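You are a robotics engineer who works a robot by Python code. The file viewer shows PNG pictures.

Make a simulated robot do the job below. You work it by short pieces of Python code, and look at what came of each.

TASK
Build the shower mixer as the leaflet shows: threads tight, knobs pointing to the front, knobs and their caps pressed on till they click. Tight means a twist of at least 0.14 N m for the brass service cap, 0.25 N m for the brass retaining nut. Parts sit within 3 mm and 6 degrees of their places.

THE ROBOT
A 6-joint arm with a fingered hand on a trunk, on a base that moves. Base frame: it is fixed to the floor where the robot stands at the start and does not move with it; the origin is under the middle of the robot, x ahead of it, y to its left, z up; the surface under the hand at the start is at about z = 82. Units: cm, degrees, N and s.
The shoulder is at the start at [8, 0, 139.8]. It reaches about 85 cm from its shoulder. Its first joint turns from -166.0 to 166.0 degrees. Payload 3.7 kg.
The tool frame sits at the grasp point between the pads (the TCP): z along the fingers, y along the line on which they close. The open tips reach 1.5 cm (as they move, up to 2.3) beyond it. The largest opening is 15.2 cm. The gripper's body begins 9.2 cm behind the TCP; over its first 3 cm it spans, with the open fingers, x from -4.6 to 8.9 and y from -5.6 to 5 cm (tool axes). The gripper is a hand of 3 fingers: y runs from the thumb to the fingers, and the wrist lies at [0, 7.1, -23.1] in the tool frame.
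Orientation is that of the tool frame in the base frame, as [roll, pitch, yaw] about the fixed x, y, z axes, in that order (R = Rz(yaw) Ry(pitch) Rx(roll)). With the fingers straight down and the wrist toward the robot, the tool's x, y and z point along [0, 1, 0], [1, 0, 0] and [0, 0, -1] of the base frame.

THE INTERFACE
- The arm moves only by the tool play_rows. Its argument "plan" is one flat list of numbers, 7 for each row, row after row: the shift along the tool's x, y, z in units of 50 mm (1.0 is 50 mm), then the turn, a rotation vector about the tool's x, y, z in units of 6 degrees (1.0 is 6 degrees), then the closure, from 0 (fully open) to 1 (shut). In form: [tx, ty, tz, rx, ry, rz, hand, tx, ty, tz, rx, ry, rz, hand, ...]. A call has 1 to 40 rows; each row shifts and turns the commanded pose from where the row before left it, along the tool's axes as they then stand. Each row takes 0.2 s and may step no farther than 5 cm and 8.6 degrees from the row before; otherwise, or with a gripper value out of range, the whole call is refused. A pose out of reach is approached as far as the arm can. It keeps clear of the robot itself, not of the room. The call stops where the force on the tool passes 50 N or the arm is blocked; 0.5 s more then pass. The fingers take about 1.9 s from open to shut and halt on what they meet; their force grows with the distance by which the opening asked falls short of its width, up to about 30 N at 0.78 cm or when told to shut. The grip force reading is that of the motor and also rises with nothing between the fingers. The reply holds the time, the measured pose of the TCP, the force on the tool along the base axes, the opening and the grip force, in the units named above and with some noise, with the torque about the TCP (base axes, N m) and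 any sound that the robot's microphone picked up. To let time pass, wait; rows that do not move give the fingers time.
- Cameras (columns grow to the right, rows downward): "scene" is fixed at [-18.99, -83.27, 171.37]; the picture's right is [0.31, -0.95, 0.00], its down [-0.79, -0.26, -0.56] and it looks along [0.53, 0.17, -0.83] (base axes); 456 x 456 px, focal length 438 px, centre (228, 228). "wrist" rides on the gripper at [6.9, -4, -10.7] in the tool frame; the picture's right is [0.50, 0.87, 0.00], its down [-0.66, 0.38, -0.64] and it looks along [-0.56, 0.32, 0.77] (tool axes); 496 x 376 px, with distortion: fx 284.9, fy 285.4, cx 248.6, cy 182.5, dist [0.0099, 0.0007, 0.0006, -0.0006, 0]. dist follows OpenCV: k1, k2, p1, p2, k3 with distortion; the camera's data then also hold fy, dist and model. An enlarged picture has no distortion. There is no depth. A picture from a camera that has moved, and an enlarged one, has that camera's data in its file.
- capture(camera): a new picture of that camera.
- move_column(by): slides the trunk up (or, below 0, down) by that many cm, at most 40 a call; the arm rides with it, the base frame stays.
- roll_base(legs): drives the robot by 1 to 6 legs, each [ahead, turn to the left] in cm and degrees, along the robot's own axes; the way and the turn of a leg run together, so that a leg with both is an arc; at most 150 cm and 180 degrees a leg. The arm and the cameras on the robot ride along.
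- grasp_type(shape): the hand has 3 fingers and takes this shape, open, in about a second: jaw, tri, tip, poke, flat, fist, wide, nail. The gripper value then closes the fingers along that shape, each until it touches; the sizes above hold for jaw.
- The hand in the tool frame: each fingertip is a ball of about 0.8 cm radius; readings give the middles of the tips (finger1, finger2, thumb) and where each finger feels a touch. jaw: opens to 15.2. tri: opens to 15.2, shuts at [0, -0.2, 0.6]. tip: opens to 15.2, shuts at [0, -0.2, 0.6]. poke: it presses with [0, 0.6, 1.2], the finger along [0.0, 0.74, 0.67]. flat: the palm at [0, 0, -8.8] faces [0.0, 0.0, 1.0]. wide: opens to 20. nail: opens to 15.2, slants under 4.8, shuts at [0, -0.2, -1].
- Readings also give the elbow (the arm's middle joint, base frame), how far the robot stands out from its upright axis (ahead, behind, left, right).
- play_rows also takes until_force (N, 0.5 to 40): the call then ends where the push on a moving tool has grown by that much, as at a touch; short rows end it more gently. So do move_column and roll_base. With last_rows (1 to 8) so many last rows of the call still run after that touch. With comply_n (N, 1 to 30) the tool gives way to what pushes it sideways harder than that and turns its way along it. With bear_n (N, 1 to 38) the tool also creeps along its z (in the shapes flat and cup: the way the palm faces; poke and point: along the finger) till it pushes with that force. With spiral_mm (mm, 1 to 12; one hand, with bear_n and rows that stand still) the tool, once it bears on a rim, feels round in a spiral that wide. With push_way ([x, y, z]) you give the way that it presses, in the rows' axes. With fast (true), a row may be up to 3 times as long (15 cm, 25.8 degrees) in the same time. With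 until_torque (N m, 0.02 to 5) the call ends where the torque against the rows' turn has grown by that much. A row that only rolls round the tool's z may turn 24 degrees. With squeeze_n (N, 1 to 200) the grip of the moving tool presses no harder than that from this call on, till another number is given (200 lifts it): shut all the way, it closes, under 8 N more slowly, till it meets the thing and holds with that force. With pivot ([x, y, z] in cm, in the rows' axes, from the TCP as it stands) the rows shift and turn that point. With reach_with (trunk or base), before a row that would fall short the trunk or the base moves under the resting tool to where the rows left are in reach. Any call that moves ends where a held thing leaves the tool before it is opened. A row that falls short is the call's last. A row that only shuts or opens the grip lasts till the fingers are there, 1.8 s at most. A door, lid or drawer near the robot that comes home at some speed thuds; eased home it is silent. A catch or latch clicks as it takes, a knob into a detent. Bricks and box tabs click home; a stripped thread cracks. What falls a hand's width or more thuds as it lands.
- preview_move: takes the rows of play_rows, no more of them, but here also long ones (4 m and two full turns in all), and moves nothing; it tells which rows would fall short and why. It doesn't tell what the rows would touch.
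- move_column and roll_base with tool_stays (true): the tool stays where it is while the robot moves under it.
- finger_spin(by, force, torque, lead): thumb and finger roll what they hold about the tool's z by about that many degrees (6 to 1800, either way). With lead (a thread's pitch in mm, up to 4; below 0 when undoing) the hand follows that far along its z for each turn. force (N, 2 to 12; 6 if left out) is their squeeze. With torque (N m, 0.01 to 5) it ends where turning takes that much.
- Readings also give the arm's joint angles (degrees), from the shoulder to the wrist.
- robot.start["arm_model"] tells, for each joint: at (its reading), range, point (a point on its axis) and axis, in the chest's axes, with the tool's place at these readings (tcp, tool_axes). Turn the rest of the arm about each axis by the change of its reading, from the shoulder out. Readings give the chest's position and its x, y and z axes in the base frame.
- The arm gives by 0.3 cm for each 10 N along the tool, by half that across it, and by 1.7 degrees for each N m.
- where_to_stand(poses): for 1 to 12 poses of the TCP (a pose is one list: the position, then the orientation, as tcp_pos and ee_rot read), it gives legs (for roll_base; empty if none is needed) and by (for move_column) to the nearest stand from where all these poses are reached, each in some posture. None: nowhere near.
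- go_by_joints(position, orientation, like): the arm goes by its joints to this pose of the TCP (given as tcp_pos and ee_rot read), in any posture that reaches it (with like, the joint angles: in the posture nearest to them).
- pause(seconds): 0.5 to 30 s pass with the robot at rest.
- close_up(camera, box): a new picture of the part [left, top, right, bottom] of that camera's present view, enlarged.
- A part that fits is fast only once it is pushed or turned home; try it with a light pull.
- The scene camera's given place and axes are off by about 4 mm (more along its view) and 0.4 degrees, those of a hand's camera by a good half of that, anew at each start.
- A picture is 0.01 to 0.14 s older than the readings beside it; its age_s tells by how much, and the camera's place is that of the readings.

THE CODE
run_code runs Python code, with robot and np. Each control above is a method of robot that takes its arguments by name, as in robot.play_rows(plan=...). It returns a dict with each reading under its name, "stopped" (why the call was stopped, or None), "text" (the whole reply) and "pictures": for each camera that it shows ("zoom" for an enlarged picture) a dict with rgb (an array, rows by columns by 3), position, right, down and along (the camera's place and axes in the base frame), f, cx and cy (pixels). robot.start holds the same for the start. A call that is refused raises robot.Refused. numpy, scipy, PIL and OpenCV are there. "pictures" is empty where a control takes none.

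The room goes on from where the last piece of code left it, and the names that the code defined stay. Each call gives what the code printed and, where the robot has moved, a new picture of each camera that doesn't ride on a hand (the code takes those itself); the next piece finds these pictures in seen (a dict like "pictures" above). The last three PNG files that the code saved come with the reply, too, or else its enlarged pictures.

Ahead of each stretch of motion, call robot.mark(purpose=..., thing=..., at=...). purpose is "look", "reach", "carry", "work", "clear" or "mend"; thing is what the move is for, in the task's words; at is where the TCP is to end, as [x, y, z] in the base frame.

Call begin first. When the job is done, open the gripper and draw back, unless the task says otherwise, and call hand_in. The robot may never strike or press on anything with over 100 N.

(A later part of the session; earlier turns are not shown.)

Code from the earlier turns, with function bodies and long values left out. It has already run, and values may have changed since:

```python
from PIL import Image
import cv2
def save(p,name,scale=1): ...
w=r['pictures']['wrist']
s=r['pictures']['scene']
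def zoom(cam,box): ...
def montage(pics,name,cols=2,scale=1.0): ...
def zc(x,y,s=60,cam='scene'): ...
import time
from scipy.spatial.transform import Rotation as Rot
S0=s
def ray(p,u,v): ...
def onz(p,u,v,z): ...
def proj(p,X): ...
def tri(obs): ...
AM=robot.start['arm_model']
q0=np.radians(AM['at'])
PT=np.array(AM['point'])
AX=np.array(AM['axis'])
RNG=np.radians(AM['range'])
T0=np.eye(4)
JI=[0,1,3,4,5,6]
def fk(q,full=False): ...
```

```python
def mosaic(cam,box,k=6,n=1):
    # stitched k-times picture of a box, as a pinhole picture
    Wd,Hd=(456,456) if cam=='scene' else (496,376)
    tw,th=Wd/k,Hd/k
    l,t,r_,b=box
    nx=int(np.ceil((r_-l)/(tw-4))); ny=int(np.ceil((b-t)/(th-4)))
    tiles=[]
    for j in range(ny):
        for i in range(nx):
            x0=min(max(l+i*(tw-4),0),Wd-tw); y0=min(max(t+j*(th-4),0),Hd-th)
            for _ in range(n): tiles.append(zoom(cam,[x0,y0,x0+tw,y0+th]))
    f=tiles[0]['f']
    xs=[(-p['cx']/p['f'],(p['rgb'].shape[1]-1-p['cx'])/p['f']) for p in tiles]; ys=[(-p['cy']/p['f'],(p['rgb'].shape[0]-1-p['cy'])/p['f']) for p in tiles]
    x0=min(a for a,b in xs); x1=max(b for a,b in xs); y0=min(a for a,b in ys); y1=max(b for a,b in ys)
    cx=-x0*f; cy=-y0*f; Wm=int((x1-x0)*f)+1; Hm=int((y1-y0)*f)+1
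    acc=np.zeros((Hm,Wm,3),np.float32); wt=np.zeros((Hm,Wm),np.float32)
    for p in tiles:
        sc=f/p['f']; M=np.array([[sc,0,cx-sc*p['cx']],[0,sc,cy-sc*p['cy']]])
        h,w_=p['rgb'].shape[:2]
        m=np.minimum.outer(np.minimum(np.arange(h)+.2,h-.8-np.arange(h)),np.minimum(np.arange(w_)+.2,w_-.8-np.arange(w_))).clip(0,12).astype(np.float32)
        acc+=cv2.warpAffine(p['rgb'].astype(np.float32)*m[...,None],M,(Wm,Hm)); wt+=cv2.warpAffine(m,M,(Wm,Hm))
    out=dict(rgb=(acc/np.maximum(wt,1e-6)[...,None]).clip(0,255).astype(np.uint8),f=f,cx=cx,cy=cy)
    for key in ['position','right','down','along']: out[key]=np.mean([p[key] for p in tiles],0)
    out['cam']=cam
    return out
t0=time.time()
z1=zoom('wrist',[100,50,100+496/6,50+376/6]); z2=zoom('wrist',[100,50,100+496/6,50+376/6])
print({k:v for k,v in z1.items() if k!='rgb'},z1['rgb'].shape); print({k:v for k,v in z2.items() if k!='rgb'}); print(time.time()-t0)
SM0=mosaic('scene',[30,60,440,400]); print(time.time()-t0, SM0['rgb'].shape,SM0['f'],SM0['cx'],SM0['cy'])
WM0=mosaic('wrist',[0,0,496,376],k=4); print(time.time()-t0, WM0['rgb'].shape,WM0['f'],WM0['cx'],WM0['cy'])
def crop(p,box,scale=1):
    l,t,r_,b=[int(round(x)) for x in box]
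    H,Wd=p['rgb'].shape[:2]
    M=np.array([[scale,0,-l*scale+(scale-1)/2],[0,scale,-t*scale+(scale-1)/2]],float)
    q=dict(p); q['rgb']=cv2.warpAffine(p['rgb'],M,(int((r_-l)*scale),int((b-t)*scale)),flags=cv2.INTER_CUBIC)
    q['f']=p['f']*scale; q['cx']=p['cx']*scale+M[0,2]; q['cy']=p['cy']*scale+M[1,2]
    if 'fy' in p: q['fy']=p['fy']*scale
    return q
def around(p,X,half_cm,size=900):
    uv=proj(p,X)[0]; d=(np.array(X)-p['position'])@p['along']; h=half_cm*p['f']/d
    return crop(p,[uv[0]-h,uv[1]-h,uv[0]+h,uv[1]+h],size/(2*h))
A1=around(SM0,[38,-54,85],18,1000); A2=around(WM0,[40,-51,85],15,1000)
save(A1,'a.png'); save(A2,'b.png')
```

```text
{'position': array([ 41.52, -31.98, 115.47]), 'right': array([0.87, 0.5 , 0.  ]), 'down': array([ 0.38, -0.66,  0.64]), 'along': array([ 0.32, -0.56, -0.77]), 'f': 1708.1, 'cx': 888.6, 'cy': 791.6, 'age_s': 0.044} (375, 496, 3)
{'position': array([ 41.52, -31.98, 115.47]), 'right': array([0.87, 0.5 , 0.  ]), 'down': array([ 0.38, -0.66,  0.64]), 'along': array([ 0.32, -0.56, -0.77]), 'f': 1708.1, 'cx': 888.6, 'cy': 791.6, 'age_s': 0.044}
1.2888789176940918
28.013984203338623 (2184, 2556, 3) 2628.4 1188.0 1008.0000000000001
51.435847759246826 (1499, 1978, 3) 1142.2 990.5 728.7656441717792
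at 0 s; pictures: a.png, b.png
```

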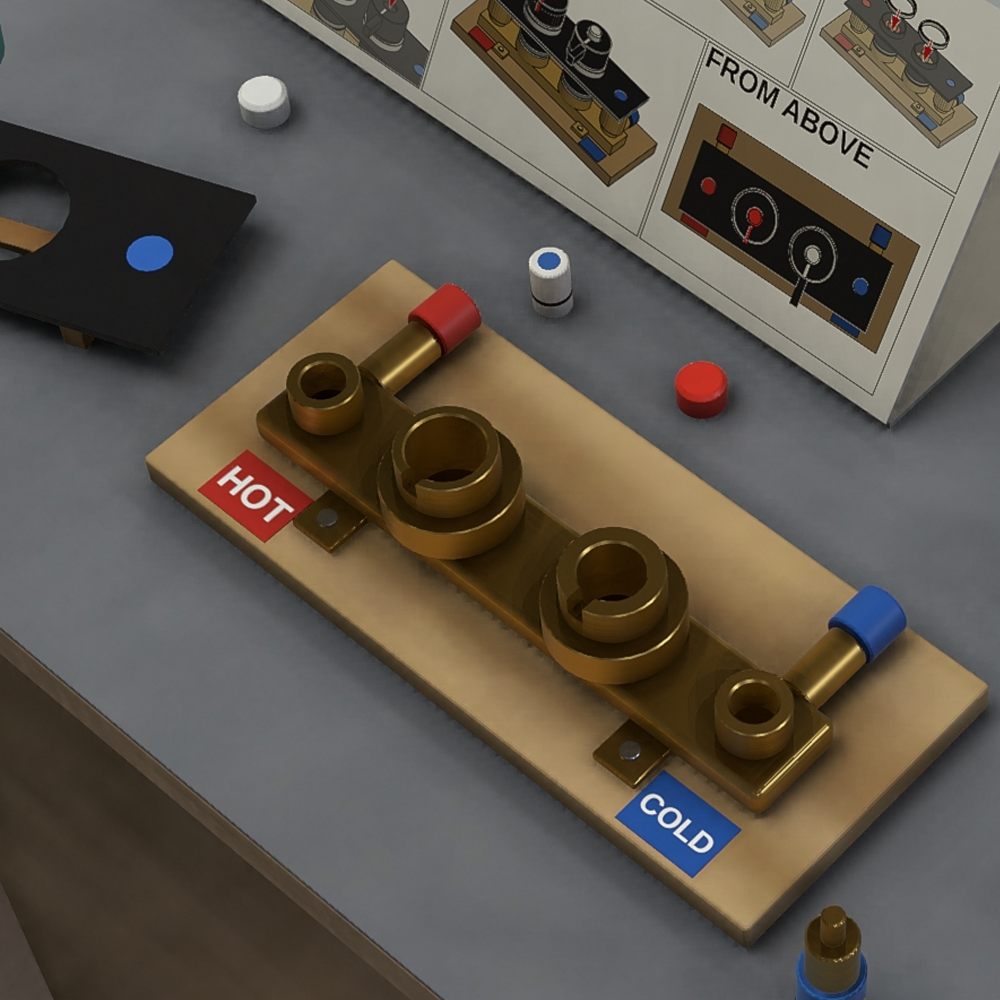

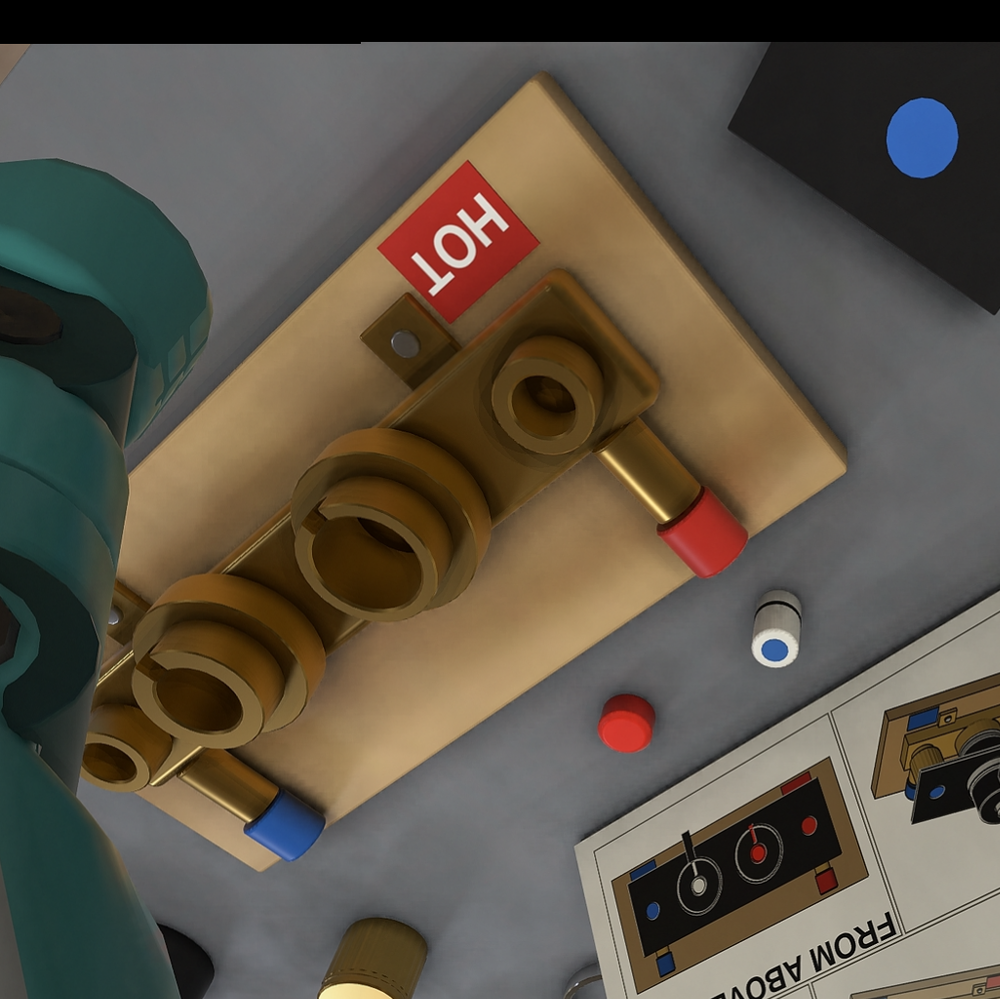

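```python
pairs=dict(valveTop=((548.5,261),(774.5,650)),redTop=((701,379),(626,732)),plateBlue=((150,254),(922.5,137.5)),screwH=((327.5,517),(404.5,344.5)),
hotL1=((198,489),(468,159.5)),hotL2=((247,450),(540.5,242.5)),hotL3=((313,502),(452,323.5)),hotL4=((264,542),(377,243)),
hot=((323.5,378),(543.5,405)),L=((444.5,447),(368,562)),R=((610.5,570),(197,698)),cold=((753,699),(112,760)),
plateC=((257,195),(996,315)),leafR=((888,424),(575,845)),faRed=((708,186),(809.5,825.5)),faBlue=((860,286),(653.5,911)))
for n,(a,b) in pairs.items():
    X,e=tri([(A1,*a),(A2,*b)]); print(n,X,np.round(e[0]*2,2))
```

```text
valveTop [ 49.45 -51.68  84.91] 0.42
redTop [ 46.82 -58.66  83.46] 0.3
plateBlue [ 45.85 -36.5   83.75] 0.39
screwH [ 36.02 -48.11  84.2 ] 0.27
hotL1 [ 36.06 -42.86  83.62] 0.22
hotL2 [ 38.33 -43.84  83.58] 0.31
hotL3 [ 36.89 -47.13  83.61] 0.35
hotL4 [ 34.58 -46.1   83.63] 0.15
hot [ 40.11 -46.55  86.76] 0.24
L [ 37.49 -52.49  88.35] 0.28
R [ 34.24 -59.81  88.44] 0.18
cold [ 31.77 -65.71  86.82] 0.16
plateC [ 49.93 -39.21  83.82] 0.41
leafR [ 47.42 -65.86  82.81] 0.26
faRed [ 53.55 -56.74  86.6 ] 0.43
faBlue [ 50.54 -63.73  86.6 ] 0.38
at 0 s; pictures: none, as the robot has not moved
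```

```python
TH=np.radians(-23.5); ea=np.array([np.cos(TH),np.sin(TH),0]); eb=np.array([-np.sin(TH),np.cos(TH),0]); ez=np.array([0,0,1.])
def W(a,b,z): return a*ea+b*eb+z*ez
def AB(X): X=np.asarray(X,float); return np.array([X@ea,X@eb,X[2]])
def Rdown(phi): return Rot.from_euler('xyz',[180,0,phi+np.degrees(TH)],degrees=True).as_matrix()
def ik(Tt,q,it=60):
    q=q.copy()
    for _ in range(it):
        T,P,A=fk(q,True)
        e=np.r_[Tt[:3,3]-T[:3,3],20*Rot.from_matrix(Tt[:3,:3]@T[:3,:3].T).as_rotvec()]
        if np.linalg.norm(e)<0.01: break
        J=np.vstack([np.cross(A,T[:3,3]-P).T,20*A.T])
        dq=J.T@np.linalg.solve(J@J.T+0.5*np.eye(6),e)
        dq*=min(1,0.3/np.abs(dq).max())
        q[JI]+=dq; q=np.clip(q,RNG[:,0],RNG[:,1])
    return q,np.linalg.norm(e)
def chestT(xy,head,zc):
    T=np.eye(4); T[:3,:3]=Rot.from_euler('z',head,degrees=True).as_matrix(); T[:3,3]=[xy[0],xy[1],zc]; return T
def mkT(p,R):
    T=np.eye(4); T[:3,:3]=R; T[:3,3]=p; return T
qn=np.radians([0,30,0,60,0,-50,0])
def solve(C,p,R,q=None):
    Tt=np.linalg.inv(C)@mkT(p,R)
    if q is None:
        q=qn.copy(); q[0]=-np.arctan2(Tt[1,3],Tt[0,3]-8)
    q,e=ik(Tt,q,150)
    T,P,A=fk(q,True); el=(C@np.r_[P[2],1])[:3]
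    return q,e,el
tg=dict(valve1=(66,-27.6,85),hot=(55.3,-26.7,90),cold=(55.3,-47.6,90),filt1=(73.7,6.5,84),cap2=(80,7,86),v2=(88,4,85),filt2=(47.5,-77,84),cap1=(69.8,-53,86),blue=(49.7,-56,88),cream=(88.5,-66,88),knobR=(91,-55,84),ring2=(77,-76,83),plate=(52,-6,84),hi=(55,-33,102))
for (a,b,zc_) in [(20,-25,130),(24,-28,130),(24,-45,130)]:
    C=chestT(W(a,b,0),-23.5,zc_); print('stand',a,b,zc_)
    for n,t in tg.items():
        sline=''
        for phi in (180,210,240,270,300):
            q,e,el=solve(C,W(*t),Rdown(phi))
            sline+=' | %s'%('   --  --  --  -- ' if e>0.1 else '%4.0f%5.0f%5.0f%4.0f'%(*np.degrees(q[[3,4,5]]),el[2]))
        print('%7s'%n,sline)
```

```text
stand 20 -25 130
 valve1  |    --  --  --  --  |  110  -37 -100  97 |  115  -20  -88  97 |    --  --  --  --  |  114   25  -90  97
    hot  |    --  --  --  --  |    --  --  --  --  |  142  -22 -103  96 |    --  --  --  --  |  141   28 -106  96
   cold  |  123  -36 -108  97 |  128  -16  -98  97 |  129    8  -97  97 |  125   30 -104  97 |    --  --  --  -- 
  filt1  |    --  --  --  --  |    --  --  --  --  |   51  -38  -82 108 |   65  -25  -71 105 |    --  --  --  -- 
   cap2  |    --  --  --  --  |    --  --  --  --  |    --  --  --  --  |   41  -25  -61 111 |    --  --  --  -- 
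     v2  |    --  --  --  --  |    --  --  --  --  |    --  --  --  --  |    --  --  --  --  |    --  --  --  -- 
  filt2  |   68  -16  -67 104 |   69    8  -65 104 |   63   28  -73 105 |   47   39  -84 109 |    --  --  --  -- 
   cap1  |   79  -35  -90 103 |   87  -19  -79 101 |    --  --  --  --  |   86   24  -82 102 |   76   38  -94 104
   blue  |  119  -26  -97  97 |    --  --  --  --  |  120   19  -94  97 |  114   37 -105  98 |    --  --  --  -- 
  cream  |    --  --  --  --  |    --  --  --  --  |    --  --  --  --  |    --  --  --  --  |    --  --  --  -- 
  knobR  |    --  --  --  --  |    --  --  --  --  |    --  --  --  --  |    --  --  --  --  |    --  --  --  -- 
  ring2  |    --  --  --  --  |    --  --  --  --  |    --  --  --  --  |    --  --  --  --  |    --  --  --  -- 
  plate  |    --  --  --  --  |    --  --  --  --  |  120  -42 -109  96 |  126  -29  -93  96 |  129   -7  -84  96
     hi  |    --  --  --  --  |    --  --  --  --  |    --  --  --  --  |    --  --  --  --  |    --  --  --  -- 
stand 24 -28 130
 valve1  |    --  --  --  --  |  117  -39 -105  97 |  123  -23  -91  96 |    --  --  --  --  |  123   22  -91  96
    hot  |    --  --  --  --  |    --  --  --  --  |    --  --  --  --  |    --  --  --  --  |    --  --  --  -- 
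   cold  |  133  -37 -111  96 |  138  -16 -101  96 |  138    8  -99  96 |  135   31 -107  96 |    --  --  --  -- 
  filt1  |    --  --  --  --  |   28  -38  -95 114 |   55  -39  -87 107 |   68  -28  -75 104 |   75   -8  -67 103
   cap2  |    --  --  --  --  |    --  --  --  --  |   20  -40  -72 117 |   50  -27  -67 109 |   57   -5  -61 108
     v2  |    --  --  --  --  |    --  --  --  --  |    --  --  --  --  |    --  --  --  --  |    --  --  --  -- 
  filt2  |   82  -14  -72 101 |   83   10  -71 101 |   77   29  -80 102 |   65   39  -93 105 |   48   39 -105 109
   cap1  |   93  -36  -96 100 |  100  -19  -85  99 |    --  --  --  --  |   99   24  -87  99 |   91   38  -99 101
   blue  |  128  -25  -98  96 |    --  --  --  --  |  129   22  -97  96 |  123   40 -109  97 |    --  --  --  -- 
  cream  |    --  --  --  --  |    --  --  --  --  |    --  --  --  --  |    --  --  --  --  |    --  --  --  -- 
  knobR  |    --  --  --  --  |    --  --  --  --  |    --  --  --  --  |    --  --  --  --  |    --  --  --  -- 
  ring2  |    --  --  --  --  |    --  --  --  --  |    --  --  --  --  |    --  --  --  --  |    --  --  --  -- 
  plate  |    --  --  --  --  |    --  --  --  --  |  120  -45 -115  96 |  126  -34  -98  96 |  130  -15  -86  96
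     hi  |    --  --  --  --  |    --  --  --  --  |    --  --  --  --  |    --  --  --  --  |    --  --  --  -- 
stand 24 -45 130
 valve1  |    --  --  --  --  |    --  --  --  --  |  109  -37 -101  97 |  115  -20  -88  97 |    --  --  --  -- 
    hot  |    --  --  --  --  |    --  --  --  --  |    --  --  --  --  |  137  -30 -106  96 |    --  --  --  -- 
   cold  |    --  --  --  --  |    --  --  --  --  |    --  --  --  --  |    --  --  --  --  |    --  --  --  -- 
  filt1  |    --  --  --  --  |    --  --  --  --  |    --  --  --  --  |    --  --  --  --  |    --  --  --  -- 
   cap2  |    --  --  --  --  |    --  --  --  --  |    --  --  --  --  |    --  --  --  --  |    --  --  --  -- 
     v2  |    --  --  --  --  |    --  --  --  --  |    --  --  --  --  |    --  --  --  --  |    --  --  --  -- 
  filt2  |  119  -20  -87  96 |    --  --  --  --  |  118   25  -90  96 |  111   40 -104  97 |    --  --  --  -- 
   cap1  |  104  -44 -113  99 |  112  -33  -98  97 |  117  -14  -87  97 |  117    9  -86  97 |  113   30  -95  97
   blue  |  144  -44 -115  96 |    --  --  --  --  |    --  --  --  --  |    --  --  --  --  |    --  --  --  -- 
  cream  |    --  --  --  --  |   47  -29  -69 111 |   56   -8  -63 109 |   54   16  -65 109 |   40   34  -72 113
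  knobR  |    --  --  --  --  |   29  -36  -64 113 |   48  -17  -58 109 |   50    8  -56 108 |   39   31  -62 111
  ring2  |   58  -35  -79 106 |   69  -20  -68 104 |    --  --  --  --  |   66   26  -71 104 |   53   38  -82 107
  plate  |    --  --  --  --  |    --  --  --  --  |   82  -43 -113 101 |   93  -38  -97 100 |  100  -24  -84  98
     hi  |    --  --  --  --  |    --  --  --  --  |    --  --  --  --  |    --  --  --  --  |    --  --  --  --
at 0 s; pictures: none, as the robot has not moved
```

```python
Tz,Pz,Az=fk(np.zeros(7),True); R0t=Tz[:3,:3]; Wc0=Pz[4]; wt_=R0t.T@(Wc0-Tz[:3,3])
U0=Pz[2]-Pz[1]; F0=Pz[4]-Pz[2]; LU=np.hypot(U0[0],U0[2]); LF=np.hypot(F0[0],F0[2]); aU=np.arctan2(U0[0],-U0[2]); aF=np.arctan2(F0[0],-F0[2])
def aik(C,p,R):
    Tt=np.linalg.inv(C)@mkT(p,R); w_=Tt[:3,3]+Tt[:3,:3]@wt_-np.array([8,0,0])
    q1=-np.arctan2(w_[1],w_[0]); r_=np.hypot(w_[0],w_[1]); d=np.hypot(r_,w_[2])
    c=(d*d-LU*LU-LF*LF)/(2*LU*LF)
    if abs(c)>1: return None,-(d-LU-LF),None
    g=np.arccos(c); q4=g-(aF-aU)
    q2=np.arctan2(r_,-w_[2])-np.arctan2(LF*np.sin(g),LU+LF*np.cos(g))-aU
    Ra=Rot.from_euler('z',-q1).as_matrix()@Rot.from_euler('y',-q2-q4).as_matrix()
    Rw=Ra.T@Tt[:3,:3]@R0t.T
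    a_,b_,c_=Rot.from_matrix(Rw).as_euler('ZYZ')
    q=np.array([q1,q2,0,q4,-a_,-b_,-c_]); qd=np.degrees(q)
    m=min(min(qd[i]-AM['range'][i][0],AM['range'][i][1]-qd[i]) for i in JI)
    el=(C@np.r_[fk(q,True)[1][2],1])[:3]
    return qd,m,el
print(aik(chestT((0,0),0,139.8),[45.62,-38.98,104.89],Rot.from_euler('xyz',[180,0,90],degrees=True).as_matrix()))
def scan(a,b,zc_,head=-23.5,names=None):
    C=chestT(W(a,b,0),head,zc_); print('stand',a,b,zc_)
    for n,t in tg.items():
        if names and n not in names: continue
        sline=''
        for phi in (180,210,240,270,300):
            q,m,el=aik(C,W(*t),Rdown(phi))
            sline+=' | %s'%('   far %5.1f          '%m if q is None else '%4.0f%4.0f%5.0f%5.0f%4.0f'%(*q[[3,4,5,6]],el[2])+('!' if m<0 else ' '))
        print('%7s'%n,sline)
scan(20,-22,135); scan(20,-22,143); scan(18,-45,135)
```

```text
(array([  41.09,   68.39,    0.  ,   23.72,  -29.46, -120.83,  -49.88]), np.float64(-5.827815329604974), array([ 32.88, -21.69, 130.51]))
stand 20 -22 135
 valve1  |   94 -42 -106 -101 103  |  102 -34  -89 -125 102  |  108 -17  -76 -155 101  |  109   7  -73  170 101  |  105  28  -83  138 102 
    hot  |  124 -47 -119 -111 101! |  131 -36 -102 -132 101  |  135 -17  -89 -158 101  |  136   8  -86  169 101  |  132  30  -97  140 101 
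   cold  |  113 -32  -96 -135 102  |  118 -13  -86 -163 101  |  118  10  -85  167 101  |  114  30  -95  139 102  |  107  43 -109  115 103 
  filt1  |    far  -3.6           |    far  -0.6           |   48 -38  -75 -105 111  |   62 -25  -63 -138 108  |   66  -2  -57 -177 107!
   cap2  |    far  -7.7           |    far  -4.5           |    far  -1.2           |   37 -26  -53 -137 115  |   45   1  -49  179 113!
     v2  |    far -12.9           |    far  -9.6           |    far  -6.4           |    far  -4.1           |    far  -3.6          
  filt2  |   43 -19  -49 -150 113  |   45  10  -48  164 112  |   30  34  -54  120 115  |    far  -2.2           |    far  -5.5          
   cap1  |   65 -35  -79 -119 108  |   74 -18  -67 -151 107  |   76   5  -64  172 106  |   71  27  -72  137 107  |   59  38  -85  106 110 
   blue  |  107 -24  -85 -146 102  |  110  -2  -78 -177 102! |  108  21  -83  151 102  |  101  36  -96  124 103  |   92  43 -112  100 104 
  cream  |    far -14.1           |    far -11.8           |    far -11.2           |    far -12.5           |    far -15.4          
  knobR  |    far -12.9           |    far -10.3           |    far  -9.2           |    far -10.0           |    far -12.4          
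  ring2  |    far -13.0           |    far -11.4           |    far -11.5           |    far -13.5           |    far -16.7          
  plate  |  103 -39 -133  -67 102! |  109 -43 -117  -91 101! |  116 -39  -99 -113 101  |  121 -27  -81 -140 101  |  123  -3  -71 -175 101!
     hi  |  138 -57 -130 -145 103! |  145 -35 -123 -160 102! |  149  -8 -119 -176 102! |  147  21 -120  168 102! |  142  46 -126  153 103!
stand 20 -22 143
 valve1  |   78 -40  -93  -89 111  |   86 -36  -75 -116 110  |   92 -19  -60 -149 109  |   93   8  -56  168 109  |   89  30  -68  129 109 
    hot  |  111 -42 -106  -97 109  |  117 -35  -87 -121 109  |  120 -18  -70 -153 109  |  121   9  -67  166 109  |  118  31  -81  131 109 
   cold  |  100 -33  -82 -126 109  |  105 -14  -69 -159 109  |  105  11  -68  163 109  |  101  31  -80  130 109  |   93  40  -97  104 110 
  filt1  |    far  -7.4           |    far  -4.6           |    far  -1.6           |   32 -34  -42 -124 119  |   41  -2  -36 -176 117!
   cap2  |    far -11.1           |    far  -8.1           |    far  -5.0           |    far  -2.6           |    far  -1.8          
     v2  |    far -16.2           |    far -13.0           |    far -10.0           |    far  -7.8           |    far  -7.3          
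  filt2  |    far  -2.3           |    far  -2.0           |    far  -3.5           |    far  -6.1           |    far  -9.3          
   cap1  |   42 -39  -62 -106 118  |   55 -22  -50 -144 115  |   57   7  -46  169 115  |   51  32  -55  126 116  |   29  42  -66   90 120 
   blue  |   93 -26  -69 -139 110  |   95  -2  -61 -177 109! |   93  22  -67  145 110  |   87  37  -83  114 110  |   77  40  -99   88 112 
  cream  |    far -17.0           |    far -14.8           |    far -14.2           |    far -15.5           |    far -18.3          
  knobR  |    far -16.3           |    far -13.8           |    far -12.7           |    far -13.5           |    far -15.8          
  ring2  |    far -16.5           |    far -14.9           |    far -15.1           |    far -17.0           |    far -20.0          
  plate  |   87 -32 -119  -55 109! |   93 -39 -104  -79 109  |  100 -39  -85 -102 109  |  105 -29  -65 -131 109  |  107  -4  -54 -174 109!
     hi  |  130 -46 -118 -127 109! |  136 -30 -104 -147 109  |  139  -7  -96 -173 109! |  138  18  -99  160 109  |  133  38 -110  137 109 
stand 18 -45 135
 valve1  |   68 -38 -117  -71 107! |   80 -41 -102  -97 105  |   90 -35  -86 -123 104  |   96 -18  -74 -153 103  |   97   5  -70  172 102!
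    hot  |  100 -46 -137  -78 104! |  108 -47 -122 -102 103! |  116 -40 -105 -124 102  |  122 -24  -91 -148 101  |  124  -2  -85 -178 101!
   cold  |  120 -48 -121 -108 101! |  127 -38 -104 -129 101  |  132 -20  -90 -154 101  |  133   4  -86  175 101! |  130  27  -94  145 101 
  filt1  |    far -19.8           |    far -17.1           |    far -13.7           |    far -10.6           |    far  -8.6          
   cap2  |    far -23.4           |    far -20.5           |    far -17.1           |    far -14.0           |    far -12.2          
     v2  |    far -27.1           |    far -24.0           |    far -20.6           |    far -17.7           |    far -16.2          
  filt2  |  104 -25  -79 -141 101  |  107  -3  -71 -175 101! |  105  20  -76  149 101  |   99  36  -90  120 102  |   91  42 -107   96 103 
   cap1  |   80 -41 -101 -101 106  |   90 -33  -85 -127 104  |   96 -15  -74 -157 103  |   97   8  -72  168 103  |   92  28  -81  136 104 
   blue  |  127 -42 -108 -117 101  |  132 -28  -90 -141 101  |  135  -5  -80 -174 101! |  133  21  -85  151 101  |  129  38 -101  125 101 
  cream  |    far  -7.6           |    far  -4.6           |    far  -3.0           |    far  -3.2           |    far  -5.3          
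  knobR  |    far -10.1           |    far  -6.9           |    far  -4.8           |    far  -4.4           |    far  -5.8          
  ring2  |    far  -2.6           |    far  -0.2           |   31   1  -39  178 115! |    far  -0.3           |    far  -2.9          
  plate  |   33 -21 -116  -33 115! |   50 -35 -110  -63 111  |   66 -40  -98  -90 108  |   78 -36  -83 -117 105  |   86 -20  -70 -148 104 
     hi  |  122 -76 -146 -123 105! |  130 -63 -134 -136 104! |  137 -44 -124 -151 103! |  143 -20 -118 -167 103! |  144   7 -117  176 102!
at 0 s; pictures: none, as the robot has not moved
```

```python
B1=crop(SM0,[500,0,1600,1100],1000/1100); B2=crop(WM0,[900,400,1978,1478],1000/1078)
save(B1,'a.png'); save(B2,'b.png')
C1=zc(130,98,40); save(C1,'c.png',2)
```

```text
at 0 s; pictures: a.png, b.png, c.png
```

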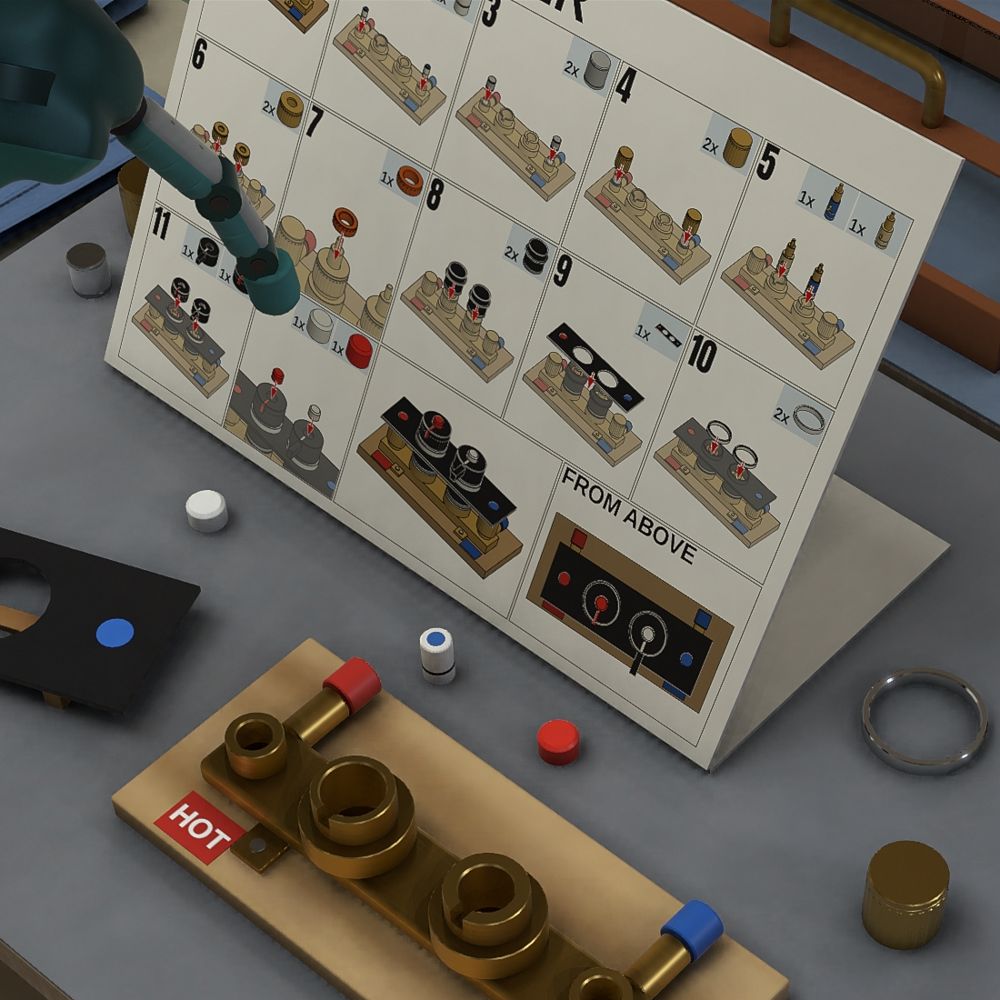

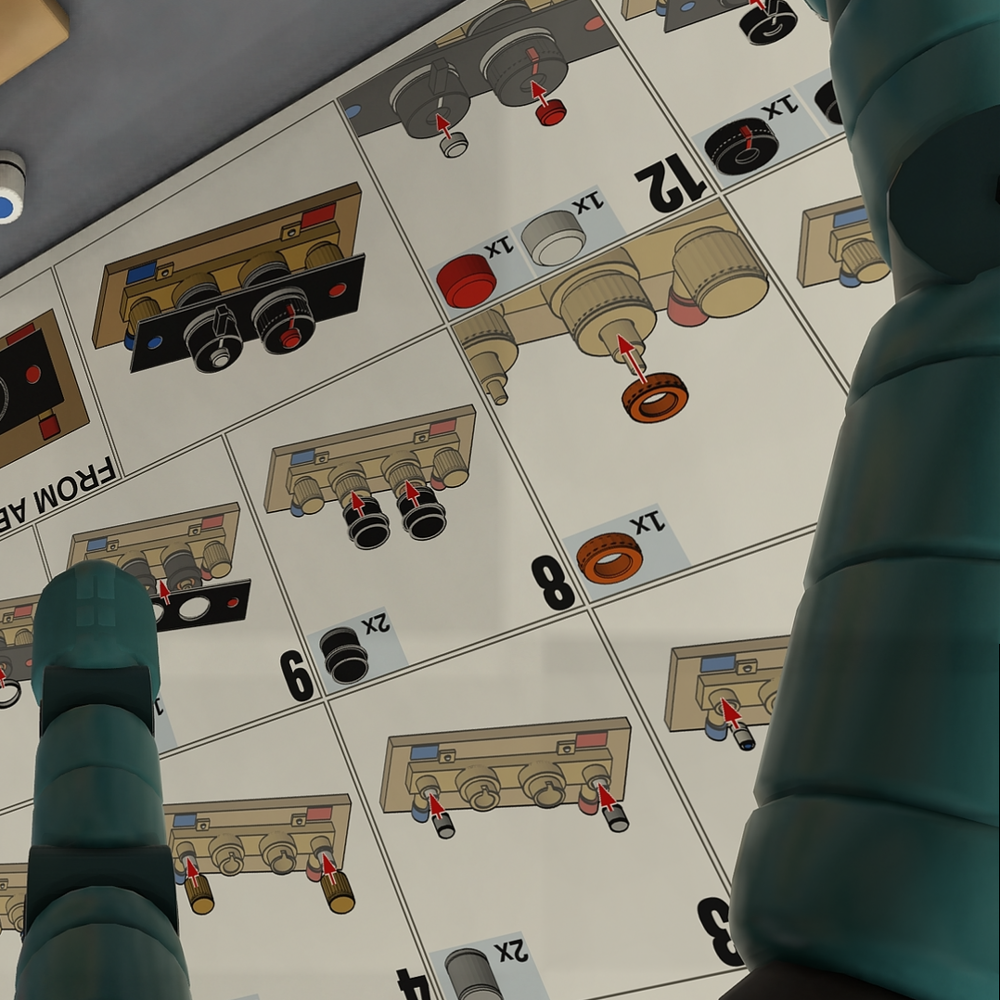

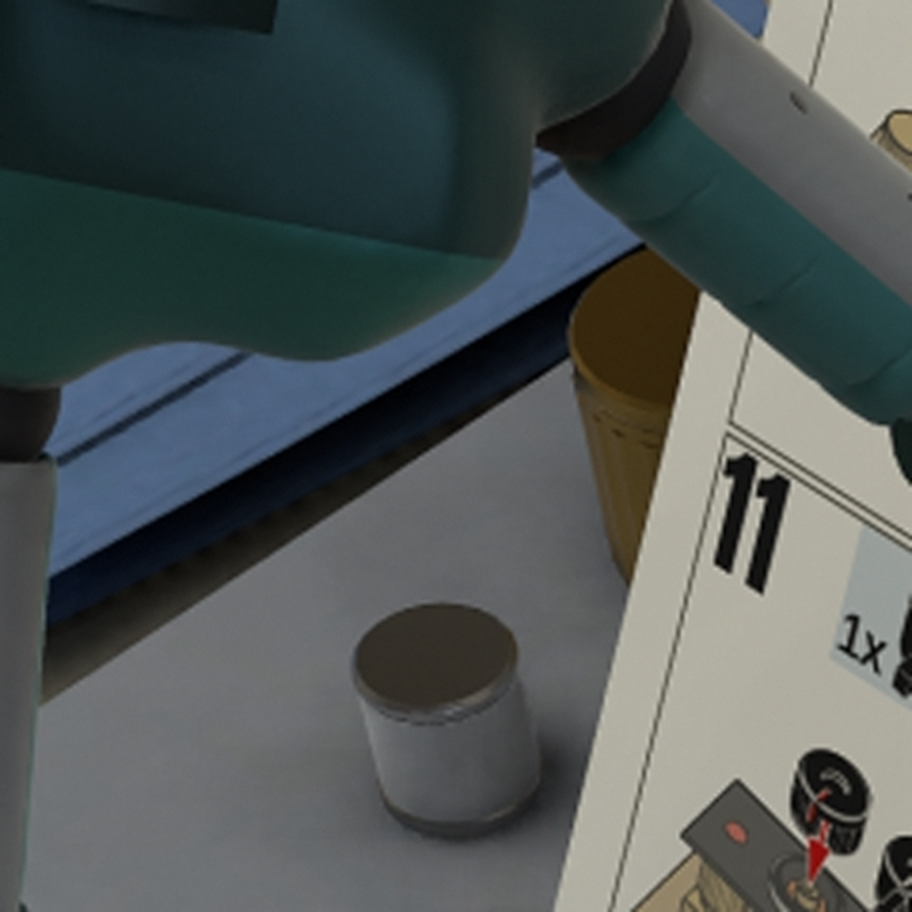

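```python
prs=[((345,218),(657,400)),((409,177),(610,562)),((360,345),(466,285)),((402,415),(338,290)),((494,506),(154,342)),((624,155),(342,897)),((694,215),(202,897)),((491,84),(616,820)),((537,252),(345,657)),((564,578),(34,374))]
Ps=np.array([AB(tri([(B1,*a),(B2,*b)])[0]) for a,b in prs]); print(Ps)
Am=np.c_[np.ones(len(Ps)),Ps[:,1],Ps[:,2]-82]; co=np.linalg.lstsq(Am,Ps[:,0],rcond=None)[0]; print(co, Am@co-Ps[:,0])
def onleaf(p,u,v):
    o,d=ray(p,u,v); o=AB(o); d=AB(d)
    t=(co[0]+co[1]*o[1]+co[2]*(o[2]-82)-o[0])/(d[0]-co[1]*d[1]-co[2]*d[2]); return o+t*d
print('BL',onleaf(B1,104,360),'BR',onleaf(B1,708,769),'TR',onleaf(B1,962,157),'TL',onleaf(S0,157.7,19.3))
print('filt1 top',[AB(onz(C1,436/2,657/2,z)) for z in (84.5,85)],'cap2',[AB(onz(C1,700/2,325/2,z)) for z in (86,86.5)])
print('cap1',[AB(onz(B1,908,872,z)) for z in (86,86.5)],AB(onz(B1,903,916,82)))
for n in ['hot','L','R','cold','valveTop','redTop']: print(n,AB(tri([(A1,*pairs[n][0]),(A2,*pairs[n][1])])[0]))
```

```text
[[ 76.22 -12.48  95.19]
 [ 77.87 -15.46  98.18]
 [ 73.71 -15.46  90.59]
 [ 72.88 -19.03  88.93]
 [ 72.28 -25.66  87.61]
 [ 81.06 -26.11 103.12]
 [ 80.76 -30.47 102.29]
 [ 80.82 -18.25 103.11]
 [ 78.15 -23.39  97.97]
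 [ 71.76 -30.66  86.59]]
[68.38 -0.03  0.57] [-0.02  0.1  -0.03 -0.05 -0.01  0.01 -0.03  0.03 -0.07  0.08]
BL [69.03  0.07 83.16] BR [ 69.81 -41.31  82.5 ] TR [ 84.59 -41.27 108.59] TL [ 83.69   0.   109.03]
filt1 top [array([73.01,  5.66, 84.5 ]), array([72.69,  5.14, 85.  ])] cap2 [array([78.62,  6.42, 86.  ]), array([78.25,  5.89, 86.5 ])]
cap1 [array([ 69.15, -53.23,  86.  ]), array([ 68.84, -53.41,  86.5 ])] [ 69.57 -53.11  82.  ]
hot [ 55.35 -26.7   86.76]
L [ 55.31 -33.19  88.35]
R [ 55.25 -41.2   88.44]
cold [ 55.34 -47.6   86.82]
valveTop [ 65.96 -27.67  84.91]
redTop [ 66.33 -35.13  83.46]
at 0 s; pictures: none, as the robot has not moved
```

```python
for n,(u,v) in dict(legFL=(117.8,294.2),legOther=(67.4,309),legFR=(279,444)).items():
    X=onz(S0,u,v,0); print(n,X,AB(X))
for z in (20,25,30,35): print(z,[onz(S0,u/3.04,156+v/3.04,z) for u,v in [(262,640),(100,430),(100,875),(85,730),(20,850),(0,693)]])
H1=zoom('scene',[50,0,200,150])
Rs=Rot.from_euler('xyz',robot.start['ee_rot'],degrees=True).as_matrix(); ps=np.array(robot.start['tcp_pos'])
def draw(p,polys,name=None,scale=1,col=(0,255,0)):
    q=crop(p,[0,0,p['rgb'].shape[1],p['rgb'].shape[0]],scale) if scale!=1 else dict(p)
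    im=np.ascontiguousarray(q['rgb']).copy()
    for P in polys:
        uv=proj(q,P)
        if len(uv)==1: cv2.drawMarker(im,(int(round(uv[0,0])),int(round(uv[0,1]))),(255,0,255),cv2.MARKER_CROSS,10,1)
        else: cv2.polylines(im,[(uv*16).round().astype(np.int32)],False,col,1,cv2.LINE_AA,4)
    if name: Image.fromarray(im).save(name)
    return im
def circ(c,r,R=np.eye(3),n=72):
    t=np.linspace(0,2*np.pi,n); return np.array(c)+np.c_[r*np.cos(t),r*np.sin(t),0*t]@R.T
polys=[circ(ps+Rs@np.array([0,0,z]),5,Rs) for z in (-9.2,-12.2)]+[[ps+Rs@np.array(t)] for t in robot.start['fingertips']]+[[ps+Rs@np.array([6.9,-4,-10.7])],[ps+Rs@np.array([0,7.1,-23.1])],np.array([ps,ps+Rs@np.array([0,0,-14.6]),ps+Rs@np.array([0,7.1,-23.1])])]
draw(H1,polys,'a.png',2)
```

```text
legFL [ 44.45 -12.97   0.  ] [45.93  5.83  0.  ]
legOther [31.72  4.15  0.  ] [27.44 16.45  0.  ]
legFR [  9.31 -93.07   0.  ] [ 45.65 -81.64   0.  ]
20 [array([  8.95, -22.92,  20.  ]), array([25.94,  8.68, 20.  ]), array([-17.75, -18.66,  20.  ]), array([-5.75, -9.28, 20.  ]), array([-18.26,  -9.47,  20.  ]), array([-5.23,  1.84, 20.  ])]
25 [array([  8.03, -24.91,  25.  ]), array([24.45,  5.64, 25.  ]), array([-17.79, -20.8 ,  25.  ]), array([ -6.18, -11.72,  25.  ]), array([-18.28, -11.9 ,  25.  ]), array([-5.68, -0.97, 25.  ])]
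30 [array([  7.1 , -26.91,  30.  ]), array([22.97,  2.61, 30.  ]), array([-17.83, -22.93,  30.  ]), array([ -6.62, -14.17,  30.  ]), array([-18.31, -14.34,  30.  ]), array([-6.14, -3.79, 30.  ])]
35 [array([  6.18, -28.9 ,  35.  ]), array([21.48, -0.43, 35.  ]), array([-17.87, -25.06,  35.  ]), array([ -7.06, -16.61,  35.  ]), array([-18.33, -16.78,  35.  ]), array([-6.59, -6.6 , 35.  ])]
at 0 s; pictures: a.png
```

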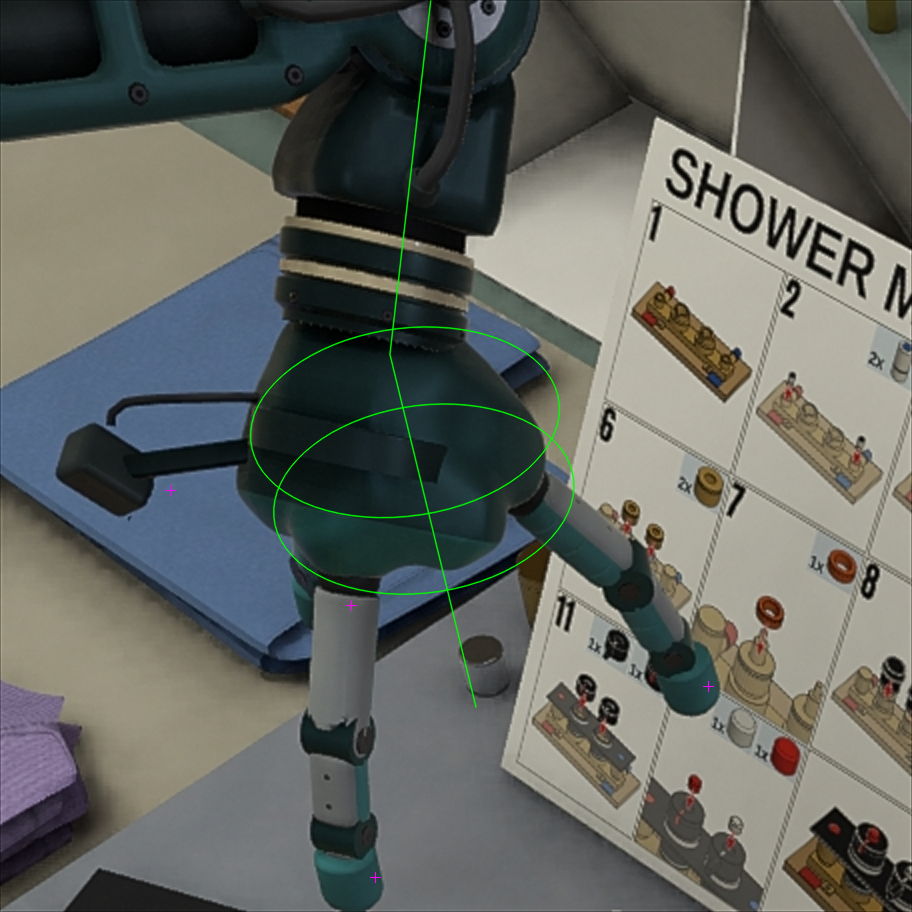

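```python
LF0=W(69.6,-41.3,82); LFu=(W(68.4,0,82)-LF0); LFv=W(0.57*27,0,27)
def dleaf(P):
    u=LFu/np.linalg.norm(LFu); v=LFv-(LFv@u)*u; Lv=np.linalg.norm(v); v=v/Lv
    d=P-LF0; s_=(d@u).clip(0,np.linalg.norm(LFu)); t_=(d@v).clip(0,Lv)
    return np.linalg.norm(d-s_[:,None]*u-t_[:,None]*v,axis=1)
def seg(a,b,n): return np.linspace(a,b,n)
def handpts(rt=3):
    P=[];Rr=[];Nm=[]
    def add(ps_,r,nm):
        for p in ps_: P.append(p);Rr.append(r);Nm.append(nm)
    add(seg([0,0,-11],[0,0,-13],2),4.8,'palm'); add(seg([0,0,-14.6],[0,7.1,-23.1],5),3.8,'wrist')
    add([[7.7,-4.5,-11.9]],2.3,'cam')
    for an,nm in ((30,'f1'),(150,'f2'),(-90,'th')):
        u=np.array([np.cos(np.radians(an)),np.sin(np.radians(an)),0]); z_=np.array([0,0,1.])
        k=3.2+0.55*rt
        add(seg(u*4-10*z_,u*k-4*z_,4),1.1,nm); add(seg(u*k-4*z_,u*rt+0.6*z_,4),1.0,nm)
    return np.array(P),np.array(Rr),Nm
def clear(p,R,el=None,rt=3):
    P,Rr,Nm=handpts(rt); Pw=p+P@R.T
    if el is not None:
        Pw=np.vstack([Pw,seg(el,p+R@wt_,8)]); Rr=np.r_[Rr,[4.2]*8]; Nm=Nm+['fore']*8
    d=dleaf(Pw)-Rr; i=d.argmin(); return d[i],Nm[i]
for st in [(20,-16,-23.5,135),(20,-16,-23.5,145),(27,-22,-23.5,140),(27,-22,-23.5,147)]:
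    C=chestT(W(st[0],st[1],0),st[2],st[3]); print(st)
    for n,t,rt in (('filt1',(72.9,5.5,84.3),2.5),('cap2',(78.5,6.3,85.3),3.2)):
        for phi in range(150,271,15):
            R=Rdown(phi); q,m,el=aik(C,W(*t),R)
            if q is None: print('  ',n,phi,'far %.1f'%m,'clear %.1f %s'%clear(W(*t),R,None,rt)); continue
            print('  ',n,phi,'m %.0f'%m,'clear %.1f %s'%clear(W(*t),R,el,rt),'up3 %.1f %s'%clear(W(*t)+3*ez,R,el+2*ez,rt),q[[3,4,5,6]].round())
```

```text
(20, -16, -23.5, 135)
   filt1 150 far -1.5 clear 0.8 th
   filt1 165 far -0.5 clear -0.1 th
   filt1 180 m 13 clear -0.1 th up3 -0.1 th [  32.  -34. -102.  -58.]
   filt1 195 m 16 clear 0.2 th up3 -0.1 th [ 45. -38. -99. -74.]
   filt1 210 m 21 clear 0.7 th up3 0.4 th [ 55. -40. -94. -88.]
   filt1 225 m 28 clear 1.1 palm up3 1.2 th [  63.  -39.  -87. -102.]
   filt1 240 m 35 clear 0.9 cam up3 1.9 palm [  69.  -36.  -80. -117.]
   filt1 255 m 40 clear -1.1 cam up3 0.3 cam [  74.  -29.  -73. -132.]
   filt1 270 m 24 clear -1.6 cam up3 -1.5 cam [  78.  -20.  -67. -148.]
   cap2 150 far -5.9 clear 1.3 palm
   cap2 165 far -4.8 clear 1.3 palm
   cap2 180 far -3.5 clear 1.3 palm
   cap2 195 far -2.0 clear 1.3 palm
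   cap2 210 far -0.3 clear 0.3 cam
   cap2 225 m 36 clear -1.5 cam up3 -0.0 cam [ 38. -40. -77. -97.]
   cap2 240 m 43 clear -1.1 cam up3 -2.0 cam [  49.  -36.  -72. -114.]
   cap2 255 m 41 clear 0.9 cam up3 -0.6 cam [  57.  -29.  -66. -131.]
   cap2 270 m 23 clear 1.3 palm up3 1.1 f1 [  61.  -20.  -61. -149.]
(20, -16, -23.5, 145)
   filt1 150 far -6.6 clear 0.8 th
   filt1 165 far -5.6 clear -0.1 th
   filt1 180 far -4.5 clear -0.1 th
   filt1 195 far -3.1 clear 0.2 th
   filt1 210 far -1.7 clear 0.7 th
   filt1 225 far -0.2 clear 1.1 palm
   filt1 240 m 34 clear 0.9 cam up3 1.9 palm [ 36. -42. -58. -98.]
   filt1 255 m 44 clear -1.1 cam up3 0.3 cam [  46.  -36.  -52. -117.]
   filt1 270 m 35 clear -1.6 cam up3 -1.5 cam [  51.  -27.  -45. -137.]
   cap2 150 far -10.5 clear 1.3 palm
   cap2 165 far -9.5 clear 1.3 palm
   cap2 180 far -8.2 clear 1.3 palm
   cap2 195 far -6.8 clear 1.3 palm
   cap2 210 far -5.3 clear 0.3 cam
   cap2 225 far -3.8 clear -1.5 cam
   cap2 240 far -2.4 clear -1.1 cam
   cap2 255 far -1.2 clear 0.9 cam
   cap2 270 far -0.3 clear 1.3 palm
(27, -22, -23.5, 140)
   filt1 150 far -1.8 clear 0.8 th
   filt1 165 far -1.1 clear -0.1 th
   filt1 180 far -0.1 clear -0.1 th
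   filt1 195 m 17 clear 0.2 th up3 -0.1 th [ 36. -35. -98. -60.]
   filt1 210 m 21 clear 0.7 th up3 0.4 th [ 47. -39. -94. -74.]
   filt1 225 m 28 clear 1.1 palm up3 1.2 th [ 56. -40. -87. -88.]
   filt1 240 m 35 clear 0.9 cam up3 1.9 palm [  64.  -39.  -80. -102.]
   filt1 255 m 43 clear -1.1 cam up3 0.3 cam [  69.  -35.  -72. -117.]
   filt1 270 m 39 clear -1.6 cam up3 -1.5 cam [  74.  -28.  -65. -133.]
   cap2 150 far -5.6 clear 1.3 palm
   cap2 165 far -4.8 clear 1.3 palm
   cap2 180 far -3.7 clear 1.3 palm
   cap2 195 far -2.3 clear 1.3 palm
   cap2 210 far -0.8 clear 0.3 cam
   cap2 225 m 30 clear -1.5 cam up3 -0.0 cam [ 32. -41. -77. -84.]
   cap2 240 m 43 clear -1.1 cam up3 -2.0 cam [  45.  -40.  -72. -101.]
   cap2 255 m 50 clear 0.9 cam up3 -0.6 cam [  54.  -35.  -65. -117.]
   cap2 270 m 38 clear 1.3 palm up3 1.1 f1 [  60.  -27.  -59. -134.]
(27, -22, -23.5, 147)
   filt1 150 far -5.8 clear 0.8 th
   filt1 165 far -5.1 clear -0.1 th
   filt1 180 far -4.1 clear -0.1 th
   filt1 195 far -2.9 clear 0.2 th
   filt1 210 far -1.6 clear 0.7 th
   filt1 225 far -0.2 clear 1.1 palm
   filt1 240 m 34 clear 0.9 cam up3 1.9 palm [ 36. -44. -64. -87.]
   filt1 255 m 44 clear -1.1 cam up3 0.3 cam [  46.  -41.  -57. -104.]
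   filt1 270 m 50 clear -1.6 cam up3 -1.5 cam [  53.  -34.  -49. -122.]
   cap2 150 far -9.2 clear 1.3 palm
   cap2 165 far -8.4 clear 1.3 palm
   cap2 180 far -7.4 clear 1.3 palm
   cap2 195 far -6.1 clear 1.3 palm
   cap2 210 far -4.7 clear 0.3 cam
   cap2 225 far -3.2 clear -1.5 cam
   cap2 240 far -1.8 clear -1.1 cam
   cap2 255 far -0.5 clear 0.9 cam
   cap2 270 m 27 clear 1.3 palm up3 1.1 f1 [  29.  -38.  -40. -118.]
at 0 s; pictures: none, as the robot has not moved
```

```python
H2=zoom('scene',[0,236,220,456])
im=draw(H2,[circ([0,0,z],26.8) for z in (0,10,20,30)],None,2)
H2b=crop(H2,[0,0,456,456],2); H2b['rgb']=im
draw(H2b,[circ([0,0,0],30.4)],'a.png',1,(255,0,0))
g=(np.asarray(H2['rgb'])/255.)**0.55*255
save(dict(rgb=g),'b.png',2)
print(robot.where_to_stand(poses=[[*W(78.5,6.3,85.3),180,0,195-23.5],[*W(47.5,-77,84),180,0,180-23.5],[*W(55.3,-26.7,90),180,0,210-23.5]]))
```

```text
{'stopped': None, 'text': 'legs: None\nby: None', 'legs': None, 'by': None, 'pictures': {}}
at 0 s; pictures: scene, a.png, b.png
```

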